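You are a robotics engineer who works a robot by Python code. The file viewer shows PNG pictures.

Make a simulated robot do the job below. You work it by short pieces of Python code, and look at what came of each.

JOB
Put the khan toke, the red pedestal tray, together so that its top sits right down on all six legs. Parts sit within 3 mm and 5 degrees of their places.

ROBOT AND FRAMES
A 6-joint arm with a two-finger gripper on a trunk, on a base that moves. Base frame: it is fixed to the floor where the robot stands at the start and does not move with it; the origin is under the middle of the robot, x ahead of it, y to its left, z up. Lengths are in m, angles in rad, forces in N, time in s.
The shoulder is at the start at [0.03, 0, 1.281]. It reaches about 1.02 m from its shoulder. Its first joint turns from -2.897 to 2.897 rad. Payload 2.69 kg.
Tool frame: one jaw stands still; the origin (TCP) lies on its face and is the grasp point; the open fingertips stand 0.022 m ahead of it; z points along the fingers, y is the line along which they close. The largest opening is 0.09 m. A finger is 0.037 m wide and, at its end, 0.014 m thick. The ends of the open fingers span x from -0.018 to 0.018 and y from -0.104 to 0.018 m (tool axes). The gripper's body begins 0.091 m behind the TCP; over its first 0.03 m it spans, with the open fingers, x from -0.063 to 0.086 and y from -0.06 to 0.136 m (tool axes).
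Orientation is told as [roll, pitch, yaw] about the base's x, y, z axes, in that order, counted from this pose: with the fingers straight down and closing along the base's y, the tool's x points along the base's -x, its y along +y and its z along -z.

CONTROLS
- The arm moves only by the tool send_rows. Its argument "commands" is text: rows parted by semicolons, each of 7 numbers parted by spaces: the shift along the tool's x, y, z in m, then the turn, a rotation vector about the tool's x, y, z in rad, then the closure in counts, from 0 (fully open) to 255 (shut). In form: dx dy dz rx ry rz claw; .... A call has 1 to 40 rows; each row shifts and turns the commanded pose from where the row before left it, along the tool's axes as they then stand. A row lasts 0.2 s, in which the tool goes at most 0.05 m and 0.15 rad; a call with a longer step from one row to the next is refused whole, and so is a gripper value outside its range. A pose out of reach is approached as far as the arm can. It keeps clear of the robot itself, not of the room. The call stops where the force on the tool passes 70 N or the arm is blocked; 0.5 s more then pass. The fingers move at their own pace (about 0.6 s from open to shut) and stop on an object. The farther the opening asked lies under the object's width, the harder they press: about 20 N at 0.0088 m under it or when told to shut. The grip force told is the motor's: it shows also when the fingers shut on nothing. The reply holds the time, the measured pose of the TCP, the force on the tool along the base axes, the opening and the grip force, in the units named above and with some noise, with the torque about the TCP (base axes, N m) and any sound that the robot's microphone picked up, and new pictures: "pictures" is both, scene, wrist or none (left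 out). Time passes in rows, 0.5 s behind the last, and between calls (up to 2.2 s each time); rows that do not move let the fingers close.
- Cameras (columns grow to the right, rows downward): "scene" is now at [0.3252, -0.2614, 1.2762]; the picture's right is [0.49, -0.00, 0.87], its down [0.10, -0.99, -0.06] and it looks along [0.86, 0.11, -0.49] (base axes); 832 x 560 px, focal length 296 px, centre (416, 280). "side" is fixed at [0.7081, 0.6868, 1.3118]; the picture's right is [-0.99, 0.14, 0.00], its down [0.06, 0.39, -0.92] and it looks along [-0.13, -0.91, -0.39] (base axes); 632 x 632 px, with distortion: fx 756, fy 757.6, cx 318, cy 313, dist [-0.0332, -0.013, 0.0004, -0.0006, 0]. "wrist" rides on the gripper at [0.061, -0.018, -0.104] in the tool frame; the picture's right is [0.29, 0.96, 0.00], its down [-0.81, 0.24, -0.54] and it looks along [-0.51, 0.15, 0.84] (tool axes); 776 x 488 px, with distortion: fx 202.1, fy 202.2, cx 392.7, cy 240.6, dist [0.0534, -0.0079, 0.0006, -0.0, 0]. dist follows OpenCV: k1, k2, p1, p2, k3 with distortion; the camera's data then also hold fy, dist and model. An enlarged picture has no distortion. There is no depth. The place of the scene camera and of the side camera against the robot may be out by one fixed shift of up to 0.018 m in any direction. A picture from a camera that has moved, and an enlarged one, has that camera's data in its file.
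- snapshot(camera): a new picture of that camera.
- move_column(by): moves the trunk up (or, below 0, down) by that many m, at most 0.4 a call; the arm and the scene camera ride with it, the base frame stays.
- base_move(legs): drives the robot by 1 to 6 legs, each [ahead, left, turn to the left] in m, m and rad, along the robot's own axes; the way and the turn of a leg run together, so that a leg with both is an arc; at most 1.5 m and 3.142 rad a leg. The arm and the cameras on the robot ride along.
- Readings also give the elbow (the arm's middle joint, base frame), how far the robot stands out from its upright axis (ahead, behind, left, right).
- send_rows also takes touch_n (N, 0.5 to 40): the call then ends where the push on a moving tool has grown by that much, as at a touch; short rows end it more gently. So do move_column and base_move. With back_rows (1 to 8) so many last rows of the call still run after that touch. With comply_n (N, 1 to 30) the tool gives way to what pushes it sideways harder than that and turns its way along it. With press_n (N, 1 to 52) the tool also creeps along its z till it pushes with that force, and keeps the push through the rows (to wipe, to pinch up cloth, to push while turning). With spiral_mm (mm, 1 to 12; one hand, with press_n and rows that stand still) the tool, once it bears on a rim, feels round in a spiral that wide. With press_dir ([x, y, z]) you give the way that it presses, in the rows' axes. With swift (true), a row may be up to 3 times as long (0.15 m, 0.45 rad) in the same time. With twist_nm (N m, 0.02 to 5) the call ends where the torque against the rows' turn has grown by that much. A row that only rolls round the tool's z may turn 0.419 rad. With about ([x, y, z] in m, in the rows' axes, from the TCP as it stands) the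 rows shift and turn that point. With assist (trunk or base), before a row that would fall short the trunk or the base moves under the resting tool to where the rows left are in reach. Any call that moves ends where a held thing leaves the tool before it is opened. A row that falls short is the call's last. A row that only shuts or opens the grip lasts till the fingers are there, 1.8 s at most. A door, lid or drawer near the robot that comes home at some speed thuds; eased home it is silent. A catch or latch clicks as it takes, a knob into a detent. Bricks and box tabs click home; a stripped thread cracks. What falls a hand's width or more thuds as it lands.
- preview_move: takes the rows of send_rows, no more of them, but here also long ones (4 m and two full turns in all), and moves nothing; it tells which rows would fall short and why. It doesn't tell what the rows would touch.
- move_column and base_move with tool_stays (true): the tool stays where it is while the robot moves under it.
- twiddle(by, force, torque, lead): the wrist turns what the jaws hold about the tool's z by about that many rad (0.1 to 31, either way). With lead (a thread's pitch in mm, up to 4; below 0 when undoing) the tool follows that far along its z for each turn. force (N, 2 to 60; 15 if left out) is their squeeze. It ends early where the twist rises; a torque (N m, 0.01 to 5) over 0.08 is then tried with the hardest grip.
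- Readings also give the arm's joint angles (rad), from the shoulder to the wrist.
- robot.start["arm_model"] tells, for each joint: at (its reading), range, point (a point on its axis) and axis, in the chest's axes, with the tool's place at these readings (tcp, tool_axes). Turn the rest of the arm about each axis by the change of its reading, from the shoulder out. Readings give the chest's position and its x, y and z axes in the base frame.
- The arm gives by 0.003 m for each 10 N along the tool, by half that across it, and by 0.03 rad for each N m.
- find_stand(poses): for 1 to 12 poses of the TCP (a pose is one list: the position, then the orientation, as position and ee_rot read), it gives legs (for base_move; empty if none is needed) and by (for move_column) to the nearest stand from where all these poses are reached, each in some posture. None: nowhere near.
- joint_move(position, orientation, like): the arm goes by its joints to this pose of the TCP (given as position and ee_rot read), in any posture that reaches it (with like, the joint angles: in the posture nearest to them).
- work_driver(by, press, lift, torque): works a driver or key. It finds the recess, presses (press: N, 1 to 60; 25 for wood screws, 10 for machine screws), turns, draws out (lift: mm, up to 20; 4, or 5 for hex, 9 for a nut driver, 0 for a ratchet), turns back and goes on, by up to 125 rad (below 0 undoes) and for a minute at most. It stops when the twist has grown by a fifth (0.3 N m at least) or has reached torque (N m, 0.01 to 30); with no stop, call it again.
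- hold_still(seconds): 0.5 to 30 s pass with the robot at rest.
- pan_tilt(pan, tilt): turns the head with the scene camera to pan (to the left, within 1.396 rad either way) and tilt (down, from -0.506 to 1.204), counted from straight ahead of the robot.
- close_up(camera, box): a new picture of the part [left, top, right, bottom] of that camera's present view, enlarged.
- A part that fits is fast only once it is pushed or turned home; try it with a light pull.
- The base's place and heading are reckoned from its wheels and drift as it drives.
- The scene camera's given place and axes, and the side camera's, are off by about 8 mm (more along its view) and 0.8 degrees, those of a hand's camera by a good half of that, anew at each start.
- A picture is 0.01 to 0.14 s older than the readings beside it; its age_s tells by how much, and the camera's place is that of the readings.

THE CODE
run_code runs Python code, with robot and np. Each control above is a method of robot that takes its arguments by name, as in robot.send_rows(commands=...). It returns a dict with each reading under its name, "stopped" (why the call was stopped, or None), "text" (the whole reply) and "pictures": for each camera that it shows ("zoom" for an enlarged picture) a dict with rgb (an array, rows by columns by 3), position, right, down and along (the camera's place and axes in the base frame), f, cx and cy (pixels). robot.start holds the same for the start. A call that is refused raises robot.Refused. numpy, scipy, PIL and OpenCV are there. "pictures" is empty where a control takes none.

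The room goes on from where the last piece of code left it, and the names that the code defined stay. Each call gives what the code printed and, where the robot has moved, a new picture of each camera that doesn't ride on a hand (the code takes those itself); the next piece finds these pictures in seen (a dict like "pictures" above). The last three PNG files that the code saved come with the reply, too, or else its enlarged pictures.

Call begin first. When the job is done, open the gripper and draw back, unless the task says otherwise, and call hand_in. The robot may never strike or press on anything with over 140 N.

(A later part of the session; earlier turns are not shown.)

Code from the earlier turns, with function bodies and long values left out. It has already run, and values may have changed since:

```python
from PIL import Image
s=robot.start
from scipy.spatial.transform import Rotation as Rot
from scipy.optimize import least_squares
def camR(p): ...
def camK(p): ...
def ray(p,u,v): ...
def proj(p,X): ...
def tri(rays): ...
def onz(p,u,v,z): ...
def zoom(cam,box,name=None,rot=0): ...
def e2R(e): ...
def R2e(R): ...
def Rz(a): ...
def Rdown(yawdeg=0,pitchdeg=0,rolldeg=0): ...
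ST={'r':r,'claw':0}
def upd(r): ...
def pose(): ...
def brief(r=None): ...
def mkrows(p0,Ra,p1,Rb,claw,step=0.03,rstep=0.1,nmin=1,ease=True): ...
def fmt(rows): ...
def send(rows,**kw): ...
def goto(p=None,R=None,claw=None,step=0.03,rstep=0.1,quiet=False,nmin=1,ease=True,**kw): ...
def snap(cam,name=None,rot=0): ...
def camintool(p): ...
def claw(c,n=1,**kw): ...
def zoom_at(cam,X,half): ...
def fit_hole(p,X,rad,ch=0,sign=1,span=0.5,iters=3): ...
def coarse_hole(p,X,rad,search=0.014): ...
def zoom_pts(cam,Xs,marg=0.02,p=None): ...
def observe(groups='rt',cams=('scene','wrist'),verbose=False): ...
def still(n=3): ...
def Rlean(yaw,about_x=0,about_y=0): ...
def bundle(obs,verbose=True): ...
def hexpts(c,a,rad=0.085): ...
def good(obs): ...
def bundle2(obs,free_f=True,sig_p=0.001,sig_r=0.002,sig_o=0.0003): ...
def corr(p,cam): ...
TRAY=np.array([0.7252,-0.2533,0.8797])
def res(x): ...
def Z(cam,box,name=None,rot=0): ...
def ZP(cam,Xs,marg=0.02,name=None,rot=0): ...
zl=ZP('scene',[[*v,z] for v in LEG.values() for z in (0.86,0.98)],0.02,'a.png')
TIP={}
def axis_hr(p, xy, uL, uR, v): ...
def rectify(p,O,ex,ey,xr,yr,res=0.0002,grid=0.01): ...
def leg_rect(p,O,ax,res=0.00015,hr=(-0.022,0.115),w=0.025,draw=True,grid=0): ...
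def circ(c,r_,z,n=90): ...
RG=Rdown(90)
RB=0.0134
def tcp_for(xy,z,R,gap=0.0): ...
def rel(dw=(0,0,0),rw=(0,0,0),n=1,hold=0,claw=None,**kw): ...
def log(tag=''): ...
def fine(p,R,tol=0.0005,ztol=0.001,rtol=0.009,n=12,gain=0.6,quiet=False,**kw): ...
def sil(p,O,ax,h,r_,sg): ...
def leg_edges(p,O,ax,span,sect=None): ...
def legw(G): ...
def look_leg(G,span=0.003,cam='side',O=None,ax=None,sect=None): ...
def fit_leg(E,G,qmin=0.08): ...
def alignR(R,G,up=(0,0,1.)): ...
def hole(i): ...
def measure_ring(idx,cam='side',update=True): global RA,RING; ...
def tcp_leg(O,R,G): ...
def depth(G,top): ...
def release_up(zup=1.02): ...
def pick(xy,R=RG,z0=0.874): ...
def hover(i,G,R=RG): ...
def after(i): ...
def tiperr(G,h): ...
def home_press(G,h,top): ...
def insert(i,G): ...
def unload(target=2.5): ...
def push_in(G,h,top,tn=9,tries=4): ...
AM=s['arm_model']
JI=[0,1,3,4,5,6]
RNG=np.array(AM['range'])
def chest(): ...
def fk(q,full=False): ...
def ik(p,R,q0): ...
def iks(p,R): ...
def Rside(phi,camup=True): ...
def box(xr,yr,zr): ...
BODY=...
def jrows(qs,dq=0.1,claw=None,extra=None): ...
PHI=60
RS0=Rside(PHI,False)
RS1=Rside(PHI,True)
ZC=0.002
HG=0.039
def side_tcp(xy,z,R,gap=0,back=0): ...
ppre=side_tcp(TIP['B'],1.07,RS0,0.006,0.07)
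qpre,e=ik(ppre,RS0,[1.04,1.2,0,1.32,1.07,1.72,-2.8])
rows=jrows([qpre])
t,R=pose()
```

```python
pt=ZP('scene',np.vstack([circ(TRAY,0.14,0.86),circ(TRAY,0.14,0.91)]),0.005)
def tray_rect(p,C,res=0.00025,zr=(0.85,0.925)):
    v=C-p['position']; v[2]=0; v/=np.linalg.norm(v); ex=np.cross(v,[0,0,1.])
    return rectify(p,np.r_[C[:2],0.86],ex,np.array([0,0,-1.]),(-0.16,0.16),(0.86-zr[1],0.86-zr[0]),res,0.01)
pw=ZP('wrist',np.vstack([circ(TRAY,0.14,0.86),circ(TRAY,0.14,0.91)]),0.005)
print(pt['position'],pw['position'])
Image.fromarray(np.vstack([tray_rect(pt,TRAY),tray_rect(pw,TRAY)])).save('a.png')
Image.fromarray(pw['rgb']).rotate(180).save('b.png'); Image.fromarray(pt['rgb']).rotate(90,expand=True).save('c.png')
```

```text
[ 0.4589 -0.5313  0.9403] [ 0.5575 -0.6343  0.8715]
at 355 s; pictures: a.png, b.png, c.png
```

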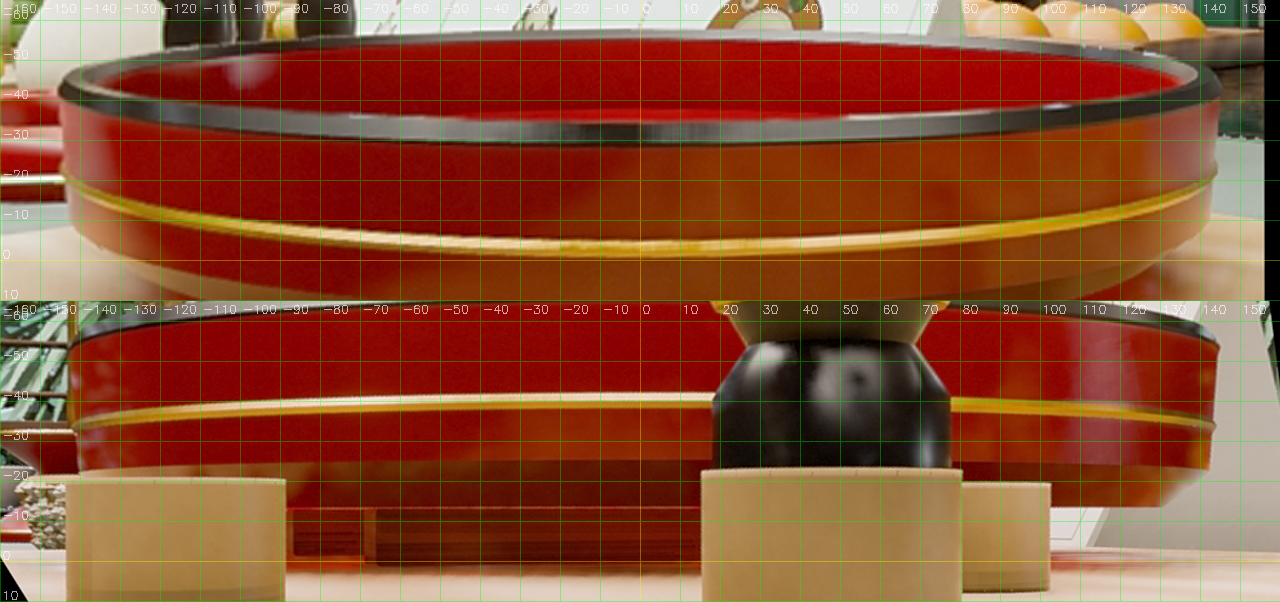

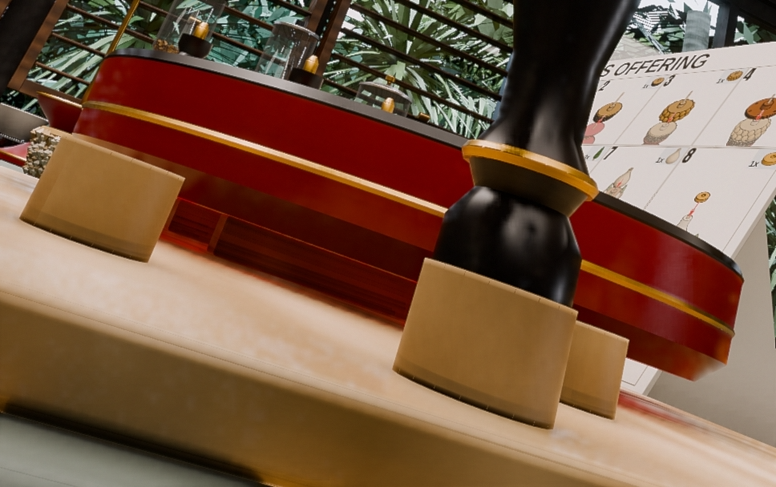

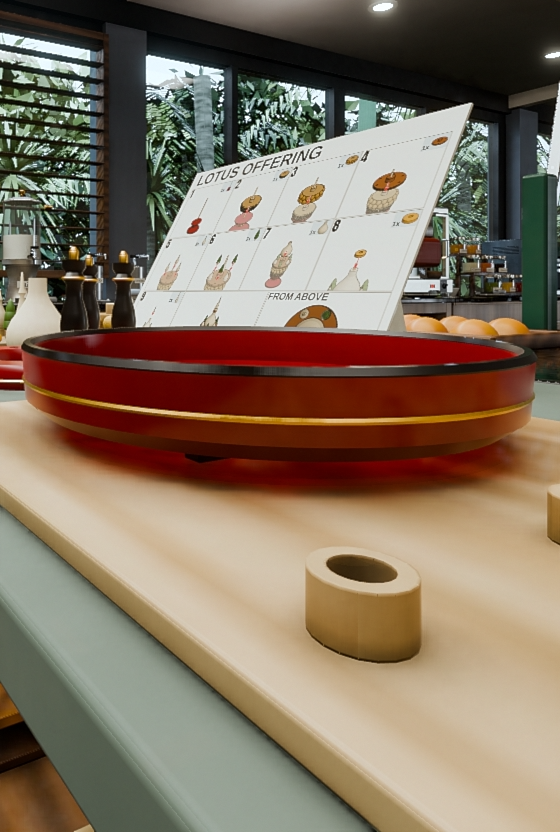

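```python
def side_pick(xy):
    zg=0.969-HG
    r=goto(side_tcp(xy,zg,RS0,0.006,0.0),RS0,step=0.005,touch_n=4,quiet=True); assert not r['stopped'],r['text']
    fine(side_tcp(xy,zg,RS0,0.0004,0.0),RS0,tol=0.0006)
    for c in (160,175,185,195,220): r=claw(c)
    still(3); t,Rc=pose(); print('grip',ST['r']['opening'],ST['r']['finger_force'],ST['r']['mean force'])
    G=(Rc.T@(np.r_[xy[:2],0.969]-t),Rc.T@np.array([0,0,-1.]))
    r=rel([0,0,0.03],n=10,touch_n=8); assert not r['stopped'],r['text']
    print(G); return G
G=side_pick(TIP['B'])
E1,i1,_=look_leg(G); E2,i2,pw=look_leg(G,cam='wrist')
Image.fromarray(np.hstack([i1,i2])).save('a.png'); Image.fromarray(pw['rgb']).save('b.png')
```

```text
fine 4 [ 0.4  0.1 -0.5] [ 0.04 -0.01 -0.01] [-0.3, -0.4, -0.9] 
grip 0.0223 19.1 [1.28, -0.41, 2.77]
(array([-0.0383, -0.0139,  0.0017]), array([ 1.    ,  0.0006, -0.0017]))
ex [ 0.9983 -0.0585 -0.0042] [(0, -1.95, -0.1, 0.16), (1, -1.65, -0.05, 0.74), (2, -1.38, 0.07, 0.07), (3, -0.18, -0.18, 0.82), (4, 0.43, -0.03, 0.89), (5, 0.63, -0.17, 0.51)]
ex [-0.9022  0.4314  0.0044] [(0, 2.43, 0.28, 0.13), (1, 1.13, 0.02, 0.69), (2, 1.3, 0.1, 0.13), (3, 0.78, 0.18, 0.35), (4, 0.1, 0.2, 0.59), (5, -0.32, 0.12, 0.54)]
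at 368 s; pictures: scene, side, a.png, b.png
```

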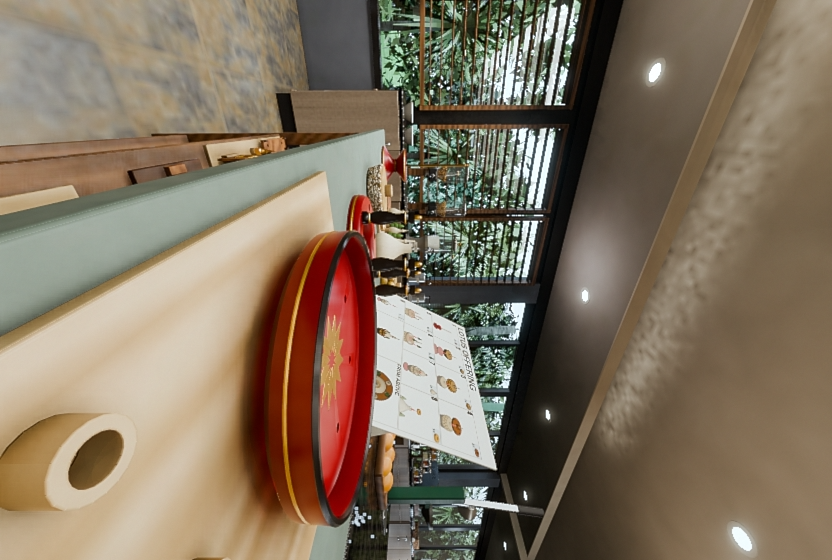

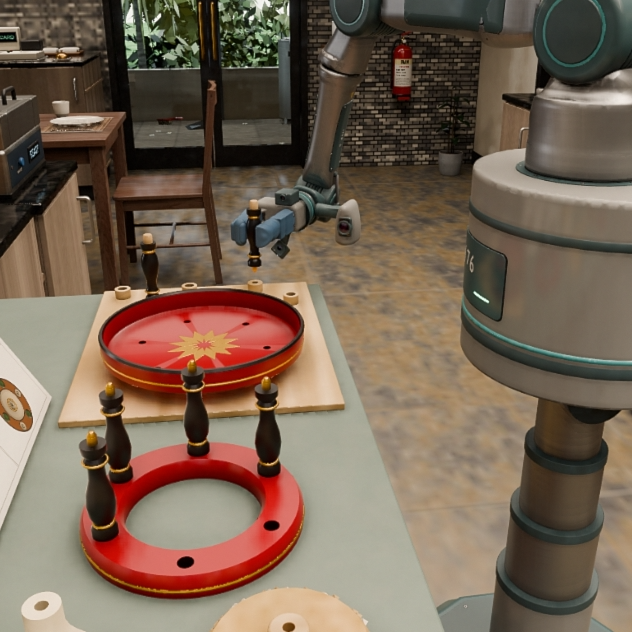

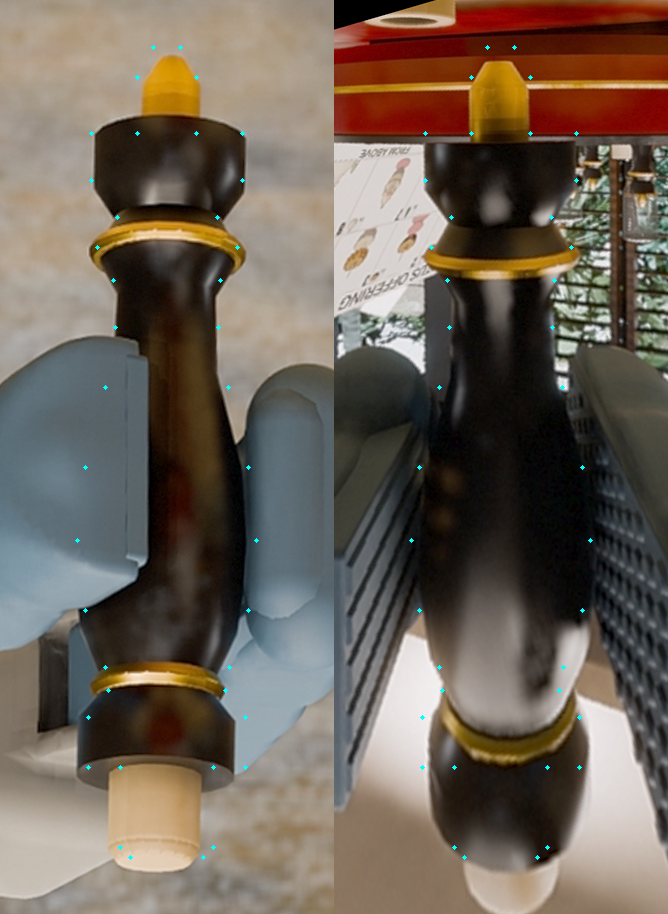

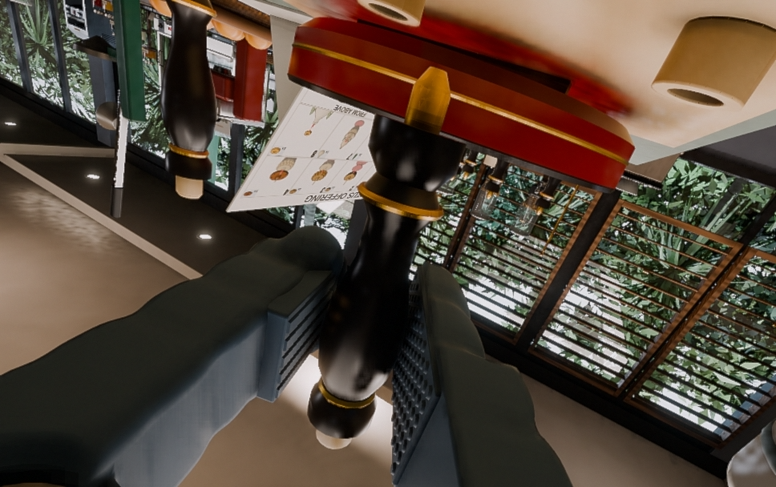

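```python
G=fit_leg([e for e in E1+E2 if e['si'] in (1,3,4,5)],G)
def flip_rows(G):
    LEGP=np.array([G[0]-0.015*G[1],G[0]+0.11*G[1]])
    qa=np.array(ST['r']['joint angles']); 
    qm=np.array([0.9,0.7,0,1.6,0.4,1.0,qa[6]+0.1]); 
    qc,e=ik(side_tcp(TIP['B'],1.07,RS1,0,0.02),RS1,[1.04,1.2,0,1.32,1.07,1.72,0.3]); assert e<1e-4
    qm2=qm.copy(); qm2[6]=qc[6]
    print(fk(qm)[0],qc)
    return jrows([qm,qm2,qc],dq=0.13,extra=LEGP)
goto(side_tcp(TIP['B'],1.08,RS0,0.0,0.02),RS0,step=0.015)
rows=flip_rows(G)
for i in range(0,len(rows),40):
    pv=robot.preview_move(commands=fmt(rows[i:i+40]))['text']; print(pv)
    if 'every row is in reach' not in pv: break
    r=send(rows[i:i+40]); brief()
    if r['stopped']: break
```

```text
fit 8 [ 0.02 -0.01  0.    0.    0.05 -0.38 -0.04  0.27] (array([-0.0383, -0.0128,  0.0001]), array([ 0.9995, -0.0097,  0.03  ]))
t 370.7 pos [0.617, -0.5053, 1.0804] rot [-134.4  -89.7 -165.5] F [0.4, 0.9, 0.3] M [-0.01, -0.02, 0.03] op 0.0221 gf 18.6 q [1.058, 1.138, 0.0, 1.621, 1.065, 1.765, -2.817]  
    ["joints allow a turn about the tool's z of: [5.76, -0.175]"]
[ 0.6371 -0.6196  1.1211] [1.0359 1.1949 0.     1.5056 1.0956 1.783  0.3882]
rows 86 lowest over table 1.006 max step 0.012 0.126
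every row is in reach
t 379.1 pos [0.638, -0.6205, 1.1196] rot [ 14.7 -13.9   9.9] F [0.5, 0.7, -1.0] M [0.01, 0.03, -0.01] op 0.0221 gf 18.9 q [0.899, 0.695, 0.0, 1.607, 0.398, 0.991, -1.353]  
    ["joints allow a turn about the tool's z of: [4.363, -1.571]"]
every row is in reach
t 387.6 pos [0.6402, -0.5183, 1.0678] rot [   8.7   80.6 -107.5] F [0.1, -0.1, -0.6] M [-0.02, 0.0, 0.02] op 0.0221 gf 18.2 q [1.018, 1.126, 0.0, 1.524, 0.997, 1.676, 0.386]  
    ["joints allow a turn about the tool's z of: [2.618, -3.316]"]
every row is in reach
t 389.2 pos [0.6399, -0.5214, 1.0671] rot [-103.4   89.9  136.9] F [-0.4, -0.4, -0.8] M [0.0, 0.05, 0.01] op 0.0221 gf 18.4 q [1.037, 1.197, 0.0, 1.506, 1.091, 1.784, 0.384]  
    ["joints allow a turn about the tool's z of: [2.618, -3.316]"]
at 389 s; pictures: scene, side
```

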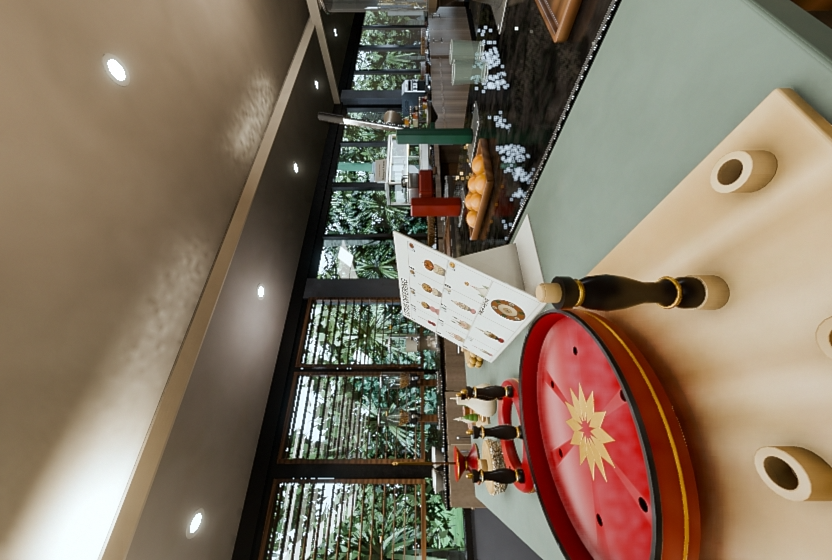

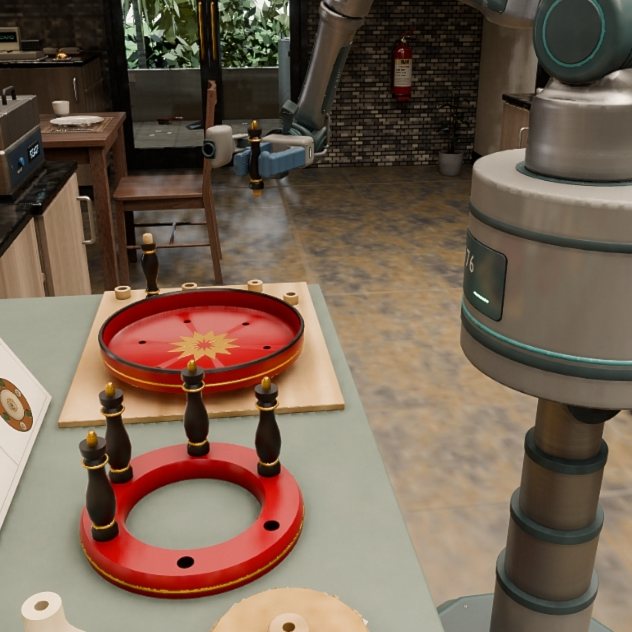

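```python
HB=np.r_[0.6389,-0.4944,0.8745]
def find_holder(H,cams=('side','wrist')):
    rs=[]
    for cam in cams:
        p=ZP(cam,[H],0.025); c,rr,res=fit_hole(p,H,0.0076,span=0.3); print(cam,c,rr,res); rs.append((p['position'],(c-p['position'])/np.linalg.norm(c-p['position'])))
    print(tri(rs)); return p
RI=alignR(RS1,G)
goto(tcp_leg(HB+[0,0,0.06],RI,G),RI,step=0.012); still()
E3,i1,_=look_leg(G); E4,i2,pw=look_leg(G,cam='wrist')
Gn=fit_leg([e for e in E1+E3+E4 if e['si'] in (1,3,4,5)],G)
p=find_holder(HB)
Image.fromarray(np.hstack([i1,i2])).save('a.png'); Image.fromarray(p['rgb']).save('b.png')
```

```text
t 391.8 pos [0.65, -0.5011, 0.9735] rot [-161.8   88.6   78.2] F [0.3, 0.0, 0.0] M [0.06, -0.02, 0.0] op 0.0221 gf 18.6 q [1.005, 1.408, 0.0, 1.375, 1.119, 1.756, 0.325]  
    ["joints allow a turn about the tool's z of: [2.618, -3.316]"]
ex [-0.9983  0.0588  0.0009] [(0, -0.57, -0.18, 0.38), (1, -0.47, -0.03, 1.03), (2, -2.25, -0.15, 0.06), (3, -0.25, -0.2, 0.68), (4, -0.05, 0.0, 0.62), (5, -0.1, 0.05, 0.58)]
ex [ 0.8289 -0.5593  0.0022] [(0, -2.48, -0.07, 0.09), (1, 0.85, 0.1, 0.52), (2, -0.07, 0.07, 0.15), (3, 0.58, -0.18, 0.4), (4, 0.63, 0.22, 1.04), (5, 0.6, 0.0, 1.03)]
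fit 12 [-0.08 -0.09 -0.07 -0.07 -0.06 -0.03 -0.12 -0.04 -0.53 -0.39 -0.49 -0.49] (array([-0.0383, -0.0124,  0.0006]), array([ 0.9996, -0.0121,  0.0257]))
side [ 0.639  -0.494   0.8745] 0.004961510126742515 0.0006663328976022554
wrist [ 0.6387 -0.4944  0.8745] 0.005232648774766924 4.921751296495099e-05
(array([ 0.6389, -0.4944,  0.8744]), [np.float64(8.913944943571178e-05), np.float64(8.913944943579303e-05)])
at 393 s; pictures: scene, side, a.png, b.png
```

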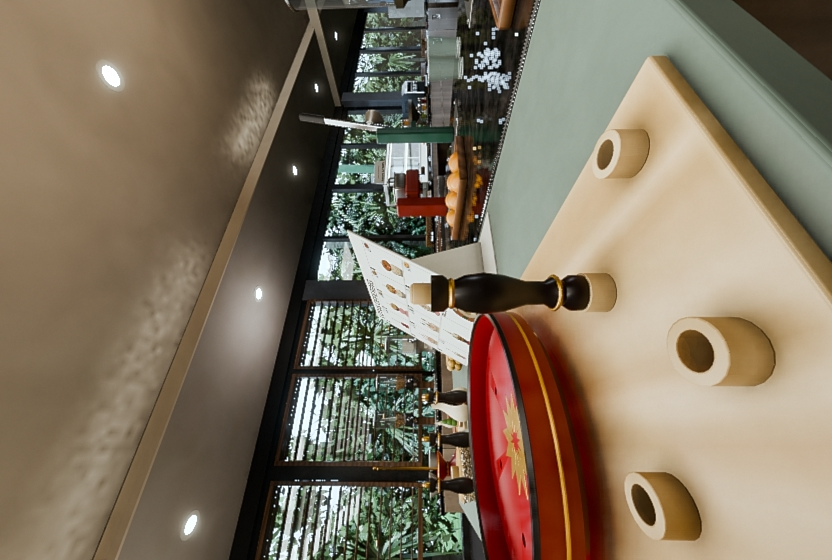

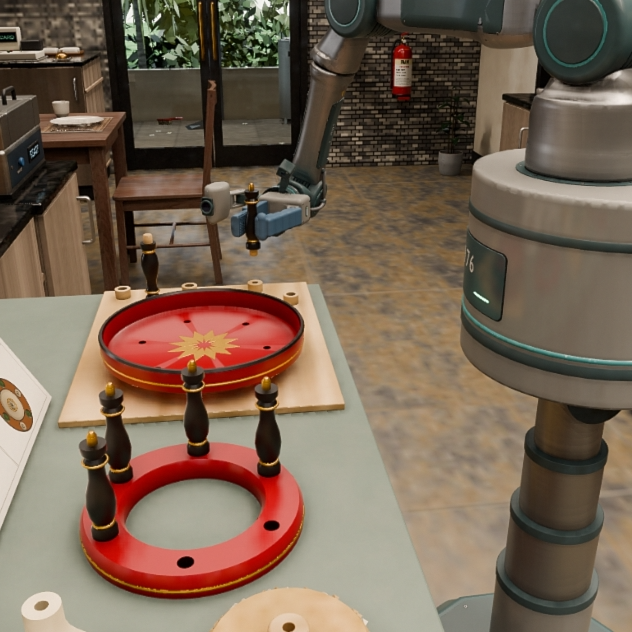

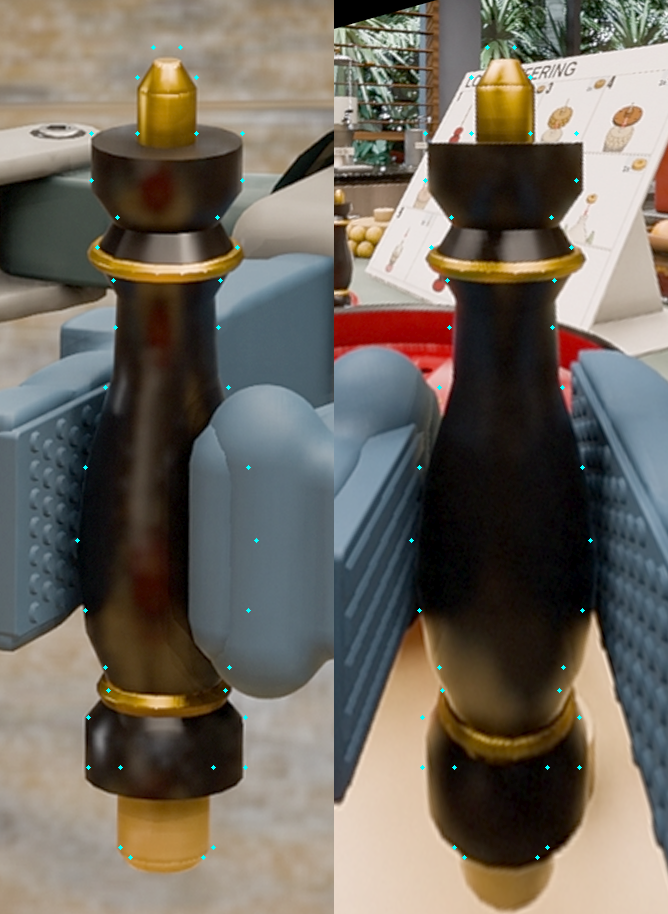

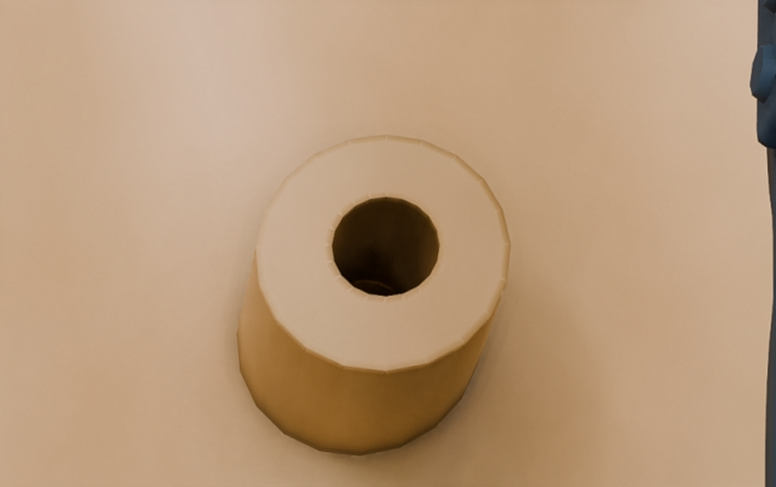

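```python
G=(np.array([-0.0398,-0.0124,0.0006]),Gn[1])
HC=np.r_[0.7464,-0.4966,0.8745]
p=find_holder(HC,('side','scene','wrist'))
for phi in (50,55,60):
    RI=alignR(Rside(phi,True),G)
    print(phi,ik(tcp_leg(HC,RI,G),RI,ST['r']['joint angles']))
    X=tcp_leg(HC,RI,G)+BODY@RI.T; low=X[X[:,2]<0.868]; print('low corners max y',low[:,1].max(),low[:,2].min())
Image.fromarray(p['rgb']).save('b.png')
```

```text
side [ 0.7469 -0.4966  0.8745] 0.007630487231092263 0.0002588196378590367
scene [ 0.7468 -0.4964  0.8745] 0.007657302387854114 0.0002545439106110969
wrist [ 0.7462 -0.4954  0.8745] 0.00799969440185032 0.0018744867221061692
(array([ 0.7467, -0.4957,  0.8744]), [np.float64(0.0004317353633295584), np.float64(0.0004157907447903064), np.float64(0.0005515031933839606)])
50 (array([0.8871, 1.6067, 0.    , 1.0826, 1.4072, 1.6781, 0.4565]), np.float64(1.4884076911292913e-12))
low corners max y -0.5309184713789548 0.8455298693280067
55 (array([0.8774, 1.6441, 0.    , 0.9734, 1.347 , 1.7275, 0.5204]), np.float64(5.17123109599166e-10))
low corners max y -0.5387462766731343 0.8455298693280067
60 (array([0.8657, 1.6898, 0.    , 0.8494, 1.2954, 1.7858, 0.5875]), np.float64(1.6709882369062332e-13))
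low corners max y -0.5462533233532136 0.8455298693280067
at 393 s; pictures: b.png
```

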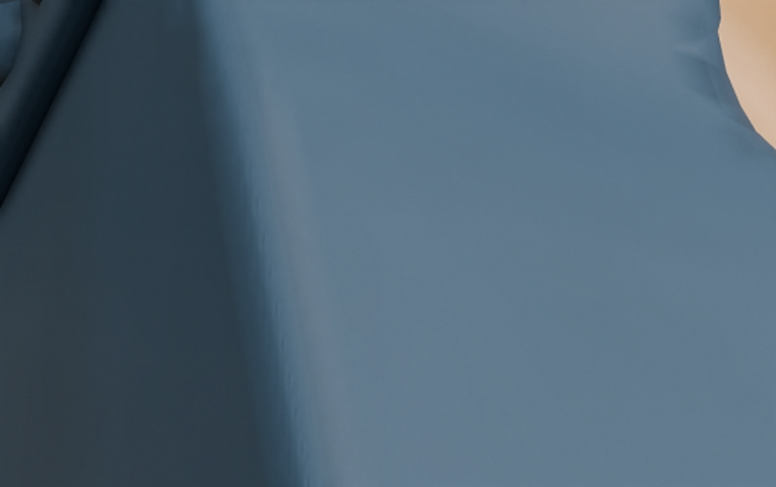

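```python
HC=np.r_[0.7468,-0.4965,0.8745]
def side_hover(G):
    RI=alignR(RS1,G)
    goto(tcp_leg(HC+[0,0,0.06],RI,G),RI,step=0.012,quiet=True)
    r=goto(tcp_leg(HC+[0,0,0.017],RI,G),RI,step=0.004,touch_n=4,quiet=True); assert not r['stopped'],r['text']
    fine(tcp_leg(HC+[0,0,0.017],RI,G),RI,tol=0.0005); print(1000*tiperr(G,HC))
    E,i1,_=look_leg(G)
    a=ZP('side',[HC+[0,0,0.01]],0.02); b=ZP('scene',[HC+[0,0,0.01]],0.02)
    Image.fromarray(a['rgb']).save('a.png'); Image.fromarray(b['rgb']).rotate(-90,expand=True).save('b.png')
side_hover(G)
```

```text
fine 10 [ 0.1 -0.5  0.9] [ 0.14  0.21 -0.16] [0.1, -0.5, -0.5] 
[-0.114  -0.296   4.4386]
ex [-0.9994 -0.0334  0.0035] [(0, -0.43, 0.07, 0.42), (1, -0.4, 0.0, 0.59), (2, -2.65, 0.15, 0.05), (3, -0.27, -0.12, 0.71), (4, -0.3, -0.05, 0.57), (5, -0.3, 0.05, 0.71)]
Traceback (most recent call last):
  File "code44", line 10, in <module>
    side_hover(G)
    ~~~~~~~~~~^^^
  File "code44", line 8, in side_hover
    a=ZP('side',[HC+[0,0,0.01]],0.02); b=ZP('scene',[HC+[0,0,0.01]],0.02)
                                         ~~^^^^^^^^^^^^^^^^^^^^^^^^^^^^^^
  File "code16", line 28, in ZP
    return corr(p,cam)
  File "code16", line 5, in corr
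    q=dict(p); R=camR(p); v=CAL[cam]
TypeError: 'NoneType' object is not iterable
at 404 s; pictures: scene, side, 547_zoom.png, 549_zoom.png
```

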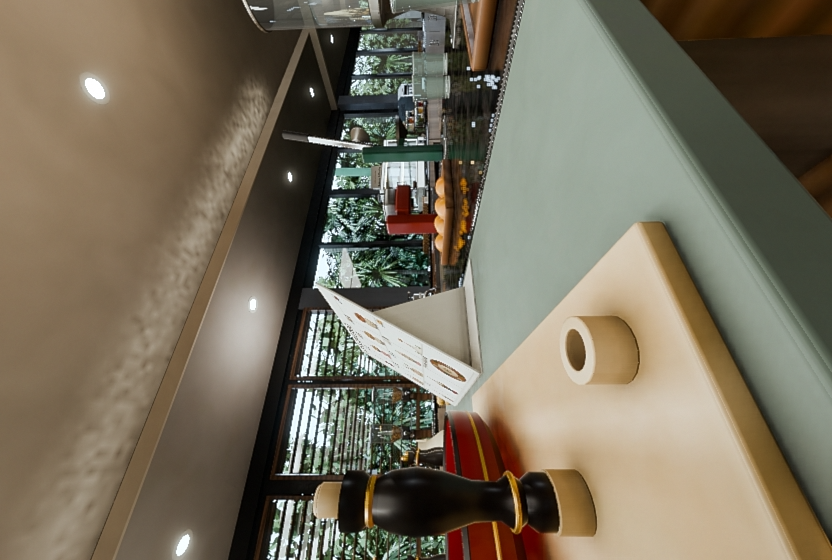

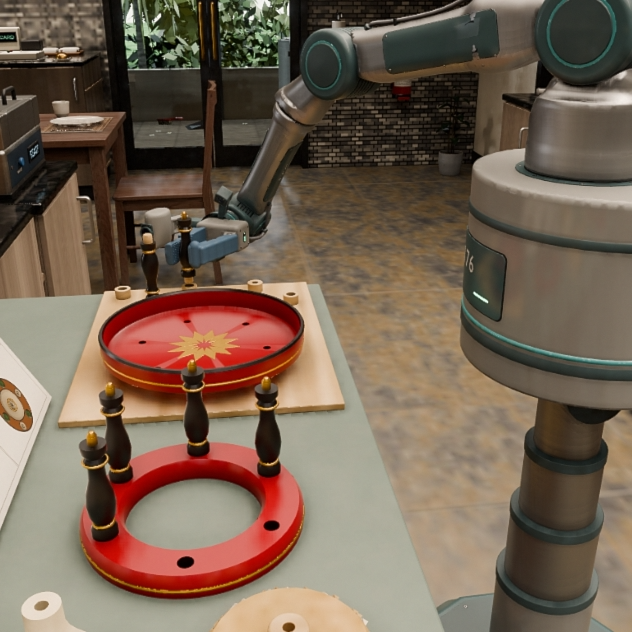

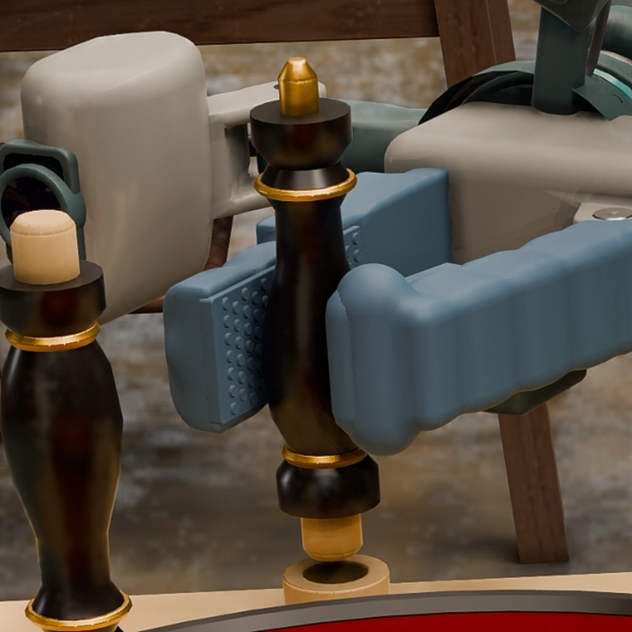

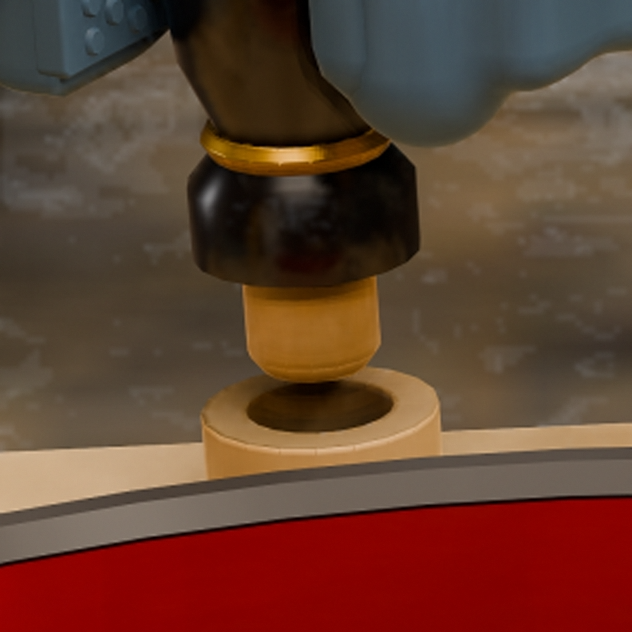

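```python
def insert_at(h,G,top,tn=4):
    for k in range(4):
        r=rel([0,0,-(depth(G,top)/1000-0.007)],n=8,touch_n=tn); e=tiperr(G,h)
        print('d',round(depth(G,top),1),(1000*e[:2]).round(1),r['wrist_force'],bool(r['stopped']))
        if depth(G,top)<10.0: break
        rel([-0.8*e[0],-0.8*e[1],0],hold=1)
    else: return False
    for k in range(3):
        d=depth(G,top)/1000+0.004; r=rel([0,0,-d],n=max(4,int(d/0.001)),touch_n=tn+1)
        print('d',round(depth(G,top),1),(1000*tiperr(G,h)[:2]).round(1),r['wrist_force'],r['moment'],bool(r['stopped']),r['opening'])
        if depth(G,top)<1.5 and (r['stopped'] or r['wrist_force'][2]>2): unload(); return True
        e=tiperr(G,h); rel([-0.7*e[0],-0.7*e[1],0],hold=1)
    return False
ok=insert_at(HC,G,HC[2]); print(ok)
ZP('side',[HC+[0,0,0.11],HC],0.01,'a.png');
```

```text
d 5.2 [1.2 0.5] [-0.7, 1.1, 1.1] False
d -0.2 [-0.   1.2] [-0.1, 1.7, -0.1] [0.04, 0.02, 0.01] True 0.0221
unloaded [-0.42  1.25 -0.96]
True
at 409 s; pictures: scene, side, a.png
```

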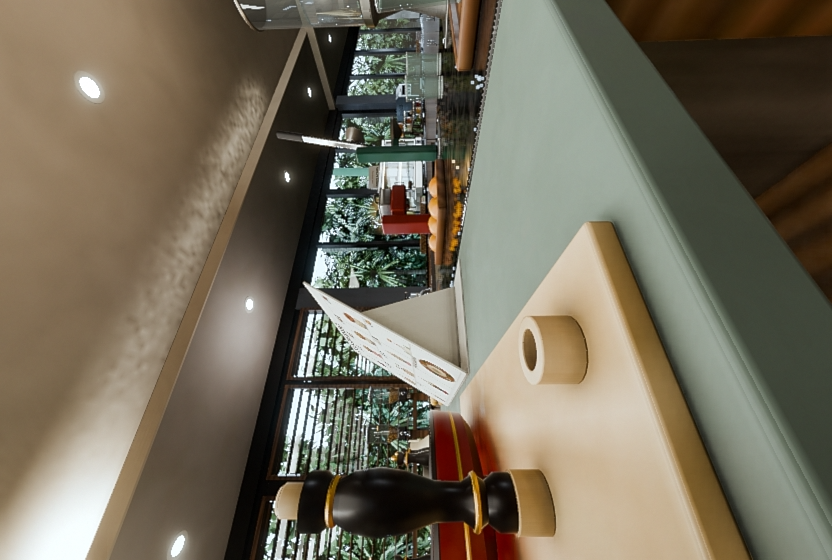

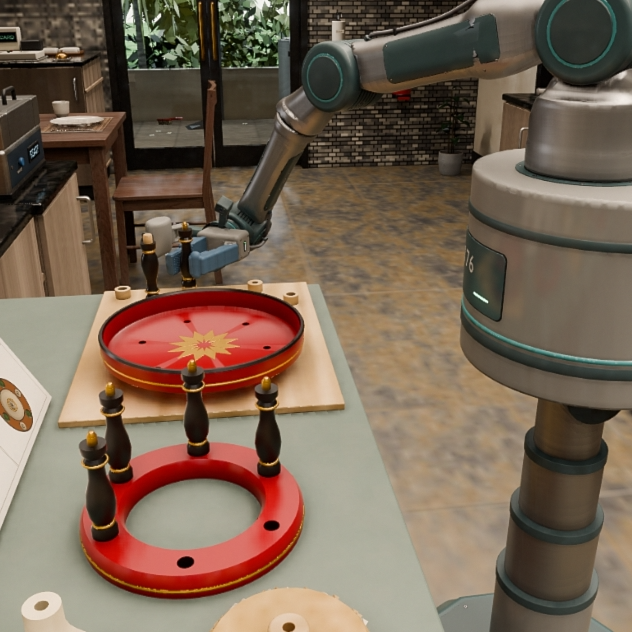

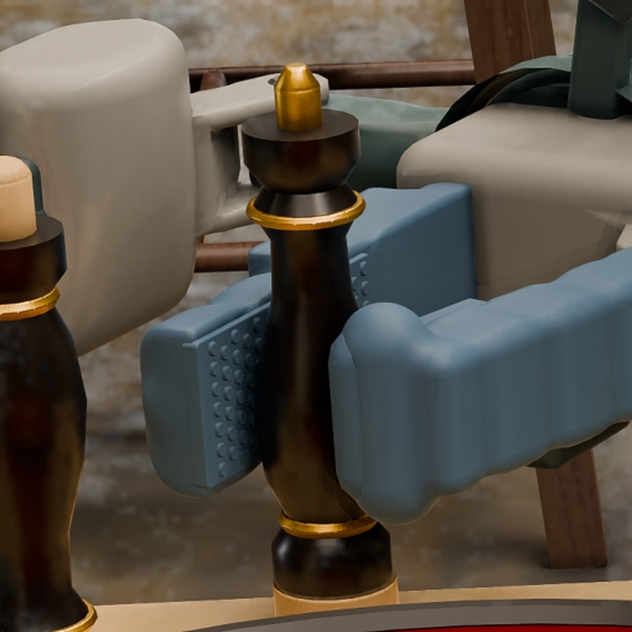

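```python
def side_release():
    claw(190); claw(165); claw(125)
    t,R=pose(); rel(R[:,1]*0.006,n=3,touch_n=6)
    t,R=pose(); r=goto(t-R[:,2]*0.012+[0,0,0.03],R,step=0.008,touch_n=5,quiet=True); assert not r['stopped'],r['text']
    t,R=pose(); r=goto([t[0]-0.01,t[1]-0.017,1.08],R,step=0.012,touch_n=5); assert not r['stopped'],r['text']
    qd,e=ik(np.array([0.68,-0.54,1.12]),Rdown(0),[0.6,0.7,0,1.6,0,0.8,-0.6]); assert e<1e-4
    rows=jrows([qd],dq=0.13); r=send(rows); brief()
side_release()
upd(robot.pan_tilt(pan=-1.39,tilt=0))
E,i1,p=look_leg(None,O=HC,ax=np.array([0,0,1.])); Image.fromarray(i1).save('a.png')
```

```text
t 419.7 pos [0.7436, -0.5338, 1.0787] rot [-136.5   88.8  103.4] F [0.0, 0.4, 1.0] M [-0.01, 0.0, 0.0] op 0.0464 gf 0.0 q [0.909, 1.29, 0.0, 1.213, 1.262, 1.812, 0.616]  
    ["joints allow a turn about the tool's z of: [2.269, -1.92]"]
rows 42 lowest over table 1.004 max step 0.006 0.091
t 428.8 pos [0.682, -0.5432, 1.1188] rot [ 0.5  0.1 -0.1] F [0.4, 0.0, -0.1] M [-0.01, 0.03, -0.05] op 0.0464 gf 0.0 q [0.611, 0.609, 0.0, 1.733, 0.005, 0.801, -0.618]  
    ["joints allow a turn about the tool's z of: [3.491, -2.269]"]
ex [-0.9995 -0.0322  0.    ] [(0, -2.68, 0.03, 0.0), (1, 0.58, -0.03, 0.44), (2, 0.63, -0.17, 0.64), (3, 0.65, -0.15, 0.5), (4, 0.58, 0.03, 0.92), (5, 0.52, 0.03, 0.63)]
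at 431 s; pictures: scene, side, a.png
```

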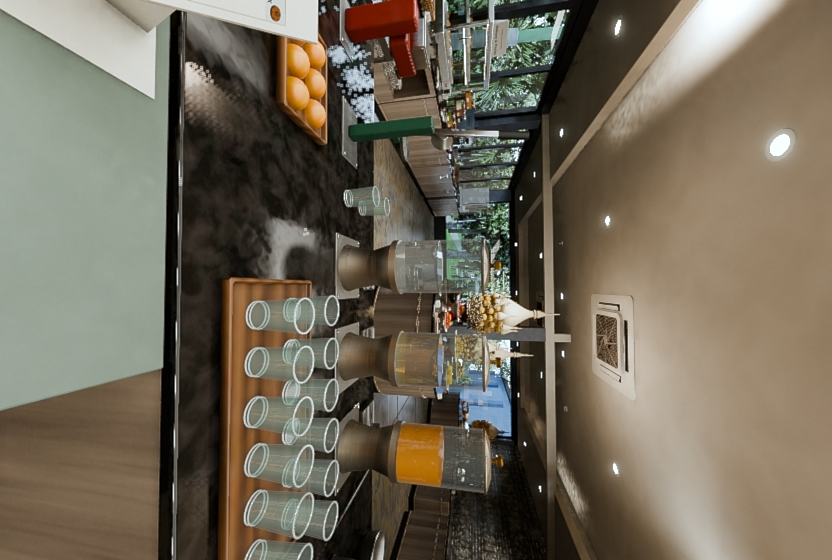

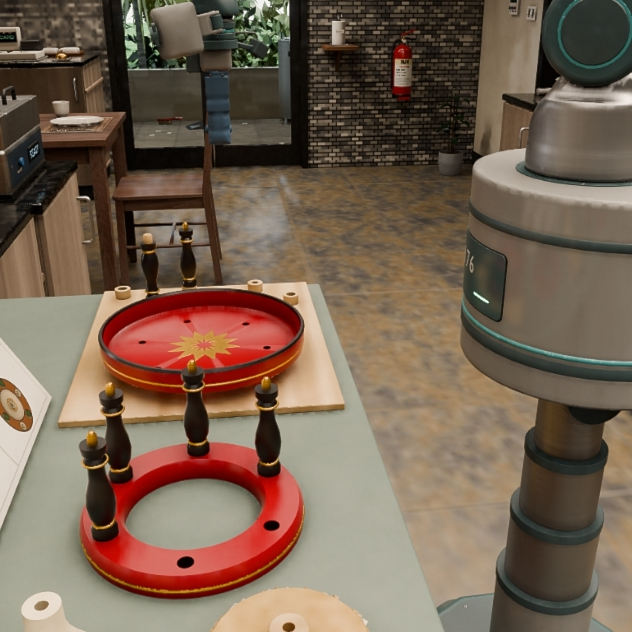

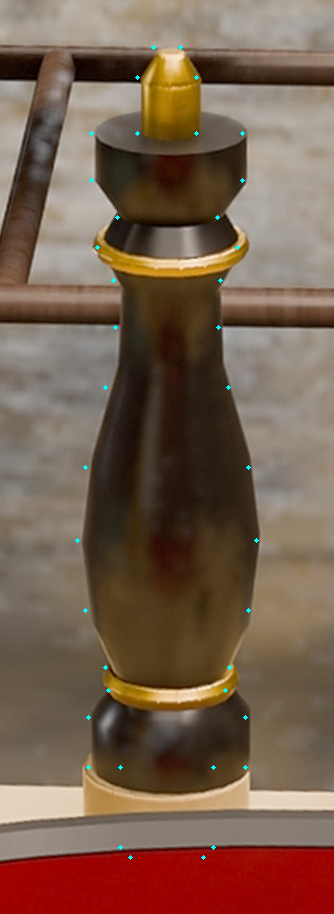

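```python
def locate_standing(H,Es,up=1):
    # least squares xy from silhouette offsets
    E=[e for e in Es if e['q']>0.15 and abs(e['dr'])<0.0003 and e['si'] in (1,3,4,5)]
    A=np.array([e['ex'][:2] for e in E]); b=np.array([e['off'] for e in E])
    f=least_squares(lambda x:np.r_[(A@x-b)/0.0001,x/0.002],[0,0],loss='soft_l1',x_scale=0.001); print('offset mm',1000*f.x); return np.r_[H[:2]+f.x,H[2]]
goto([0.69,-0.46,1.07],Rdown(0),quiet=True); still()
E2,i2,p=look_leg(None,cam='wrist',O=HC,ax=np.array([0,0,1.]))
LC=locate_standing(HC,E+E2)
G=pick(LC); G=hover(2,G)
if insert(2,G): after(2)
else: ZP('side',[hole(2)+[0,0,0.01]],0.03,'b.png')
```

```text
ex [-0.1489 -0.9888  0.    ] [(0, 0.88, -0.23, 0.28), (1, 0.92, 0.07, 0.95), (2, 1.17, -0.13, 0.4), (3, 0.52, 0.03, 0.2), (4, 1.03, 0.12, 1.09), (5, 0.93, -0.03, 0.59)]
offset mm [-0.5526 -0.8399]
fine 2 [-0.2  0.3 -0.1] [ 0.06 -0.17 -0.22] [0.6, -0.1, 0.6] 
fine 11 [-0.8  1.3  0. ] [-0.17 -0.06 -0.05] [0.4, -0.8, -0.1] 
grip 0.0247 18.5 [-0.1, 0.1, -0.4]
G (array([ 0.0013, -0.0143,  0.0441]), array([ 0.001,  0.001, -1.   ]))
ex [-0.9976  0.0695 -0.0001] [(0, 1.6, 0.05, 0.61), (1, 1.58, 0.22, 0.73), (2, 1.93, -0.13, 0.45), (3, 2.05, 0.1, 0.99), (4, 2.38, 0.07, 0.35), (5, 2.48, -0.07, 0.76)]
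fit 5 [-0.01 -0.03  0.08 -0.   -0.03] (array([ 0.0012, -0.0128,  0.0441]), array([ 0.0004,  0.0101, -0.9999]))
fine 11 [-0.8  0.7 -0.7] [-0.26  0.17  0.07] [0.5, -0.4, 0.3] 
tip err [-0.9961  0.4875  2.2562]
d 8.6 [ 1.5 -2.5] [-1.1, 0.6, 0.9] False
d -1.4 [ 0.1 -1.4] [0.0, -0.4, 1.5] [-0.01, -0.02, 0.0] True 0.0247
unloaded [-0.13  0.31  1.83]
home d -2.4 [ 1.1 -1.3] [0.3, -0.4, 2.8] True
t 493.3 pos [0.6518, 0.1255, 1.0382] rot [ 0.6  0.  89.8] F [0.9, -0.2, 0.2] M [0.01, -0.02, 0.02] op 0.042 gf 0.0 q [-0.677, 0.721, 0.0, 1.796, 0.009, 0.63, -0.904]  
    ["joints allow a turn about the tool's z of: [3.84, -2.094]"]
ring: too few holes [1] [array([ 0.01, -0.  ])]
ex [-0.9974  0.0714  0.    ] [(0, 2.62, -0.22, 0.13), (1, -0.6, 0.05, 0.67), (2, -0.85, 0.05, 0.59), (3, -0.68, 0.18, 0.93), (4, -0.75, 0.0, 0.62), (5, -0.55, -0.1, 0.55)]
at 493 s; pictures: scene, side, a.png, b.png
```

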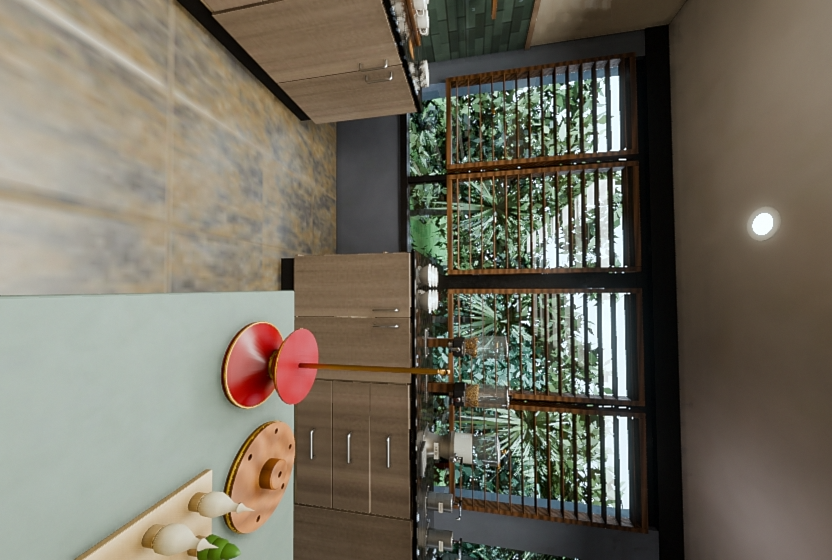

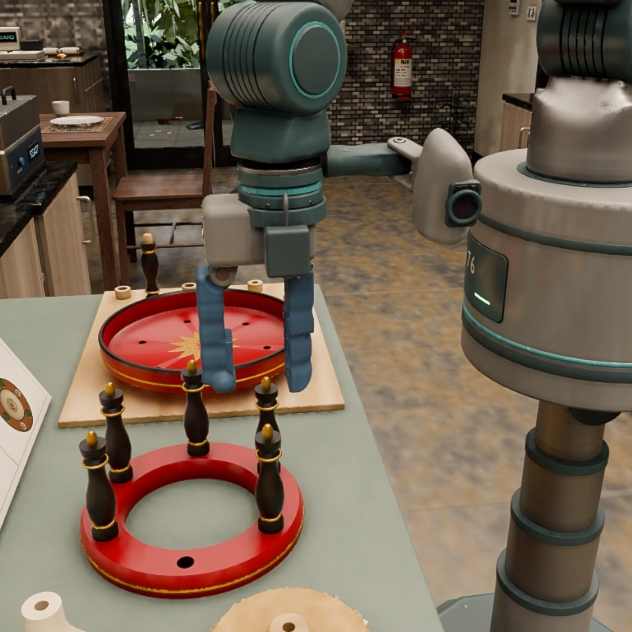

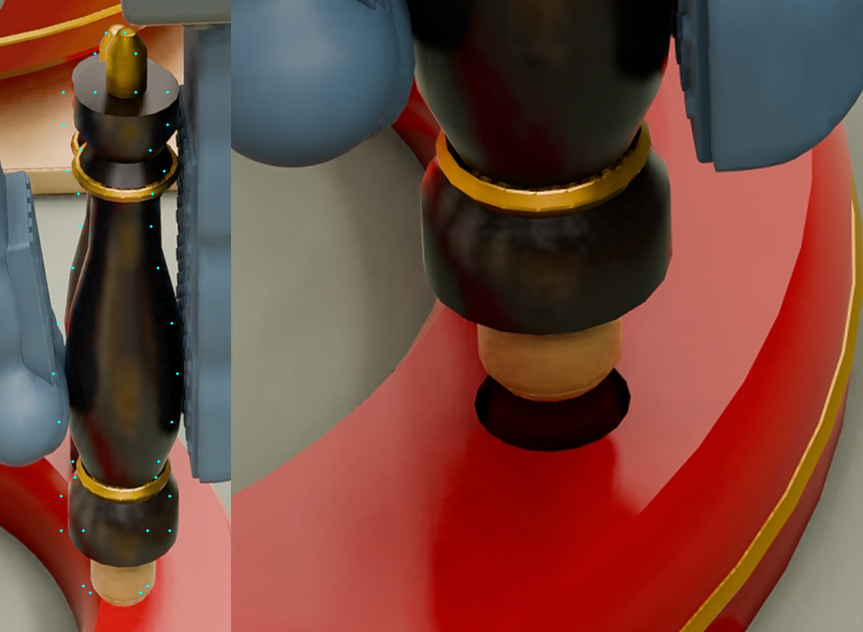

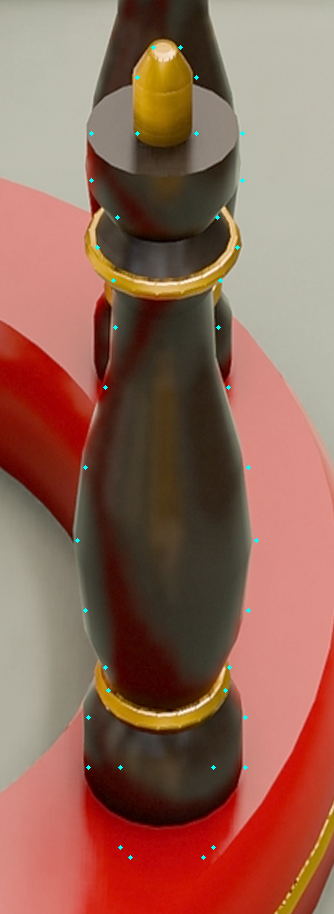

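```python
G=pick(TIP['E'],z0=0.901)
G=(G[0]-G[1]*(0.901-0.8745),G[1])
def inv(G): return (G[0]+0.095*G[1],-G[1])
RI=alignR(RG,G)
q=tcp_leg(HB,RI,G); goto([q[0],q[1],1.06],RI,quiet=True)
goto(tcp_leg(HB+[0,0,0.04],RI,G),RI,quiet=True,step=0.015); still()
E,im,p=look_leg(inv(G)); G=inv(fit_leg([e for e in E if e['si'] in (0,1,3,4,5)],inv(G)))
RI=alignR(RG,G)
r=goto(tcp_leg(HB+[0,0,0.017],RI,G),RI,quiet=True,step=0.005,touch_n=4); assert not r['stopped']
fine(tcp_leg(HB+[0,0,0.017],RI,G),RI,tol=0.0006); print(1000*tiperr(G,HB))
Image.fromarray(im).save('a.png'); ZP('side',[HB+[0,0,0.01]],0.02,'b.png');
```

```text
fine 1 [-0.3  0.9 -1.3] [0.   0.   0.01] [0.6, 0.4, -0.1] 
fine 3 [0.3 0.3 0.4] [0.   0.   0.01] [0.3, 0.8, 0.3] 
grip 0.0252 19.4 [0.3, 0.4, -0.9]
G (array([-0.0008, -0.0137,  0.0443]), array([ 0.002, -0.004, -1.   ]))
ex [ 0.9983 -0.0583  0.    ] [(0, -0.97, -0.08, 0.64), (1, -0.85, -0.05, 0.52), (2, -1.05, -0.4, 0.52), (3, -0.95, -0.1, 0.92), (4, -0.95, 0.05, 0.84), (5, -0.98, -0.12, 0.51)]
fit 5 [ 0.06 -0.07  0.   -0.01  0.01] (array([-0.0007, -0.013 , -0.0242]), array([-0.002 ,  0.0044,  1.    ]))
fine 3 [-0.5 -0.1  0.9] [0.   0.03 0.07] [-0.4, 0.9, -0.7] 
[-0.5028 -0.1097  4.4   ]
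at 524 s; pictures: scene, side, a.png, b.png
```

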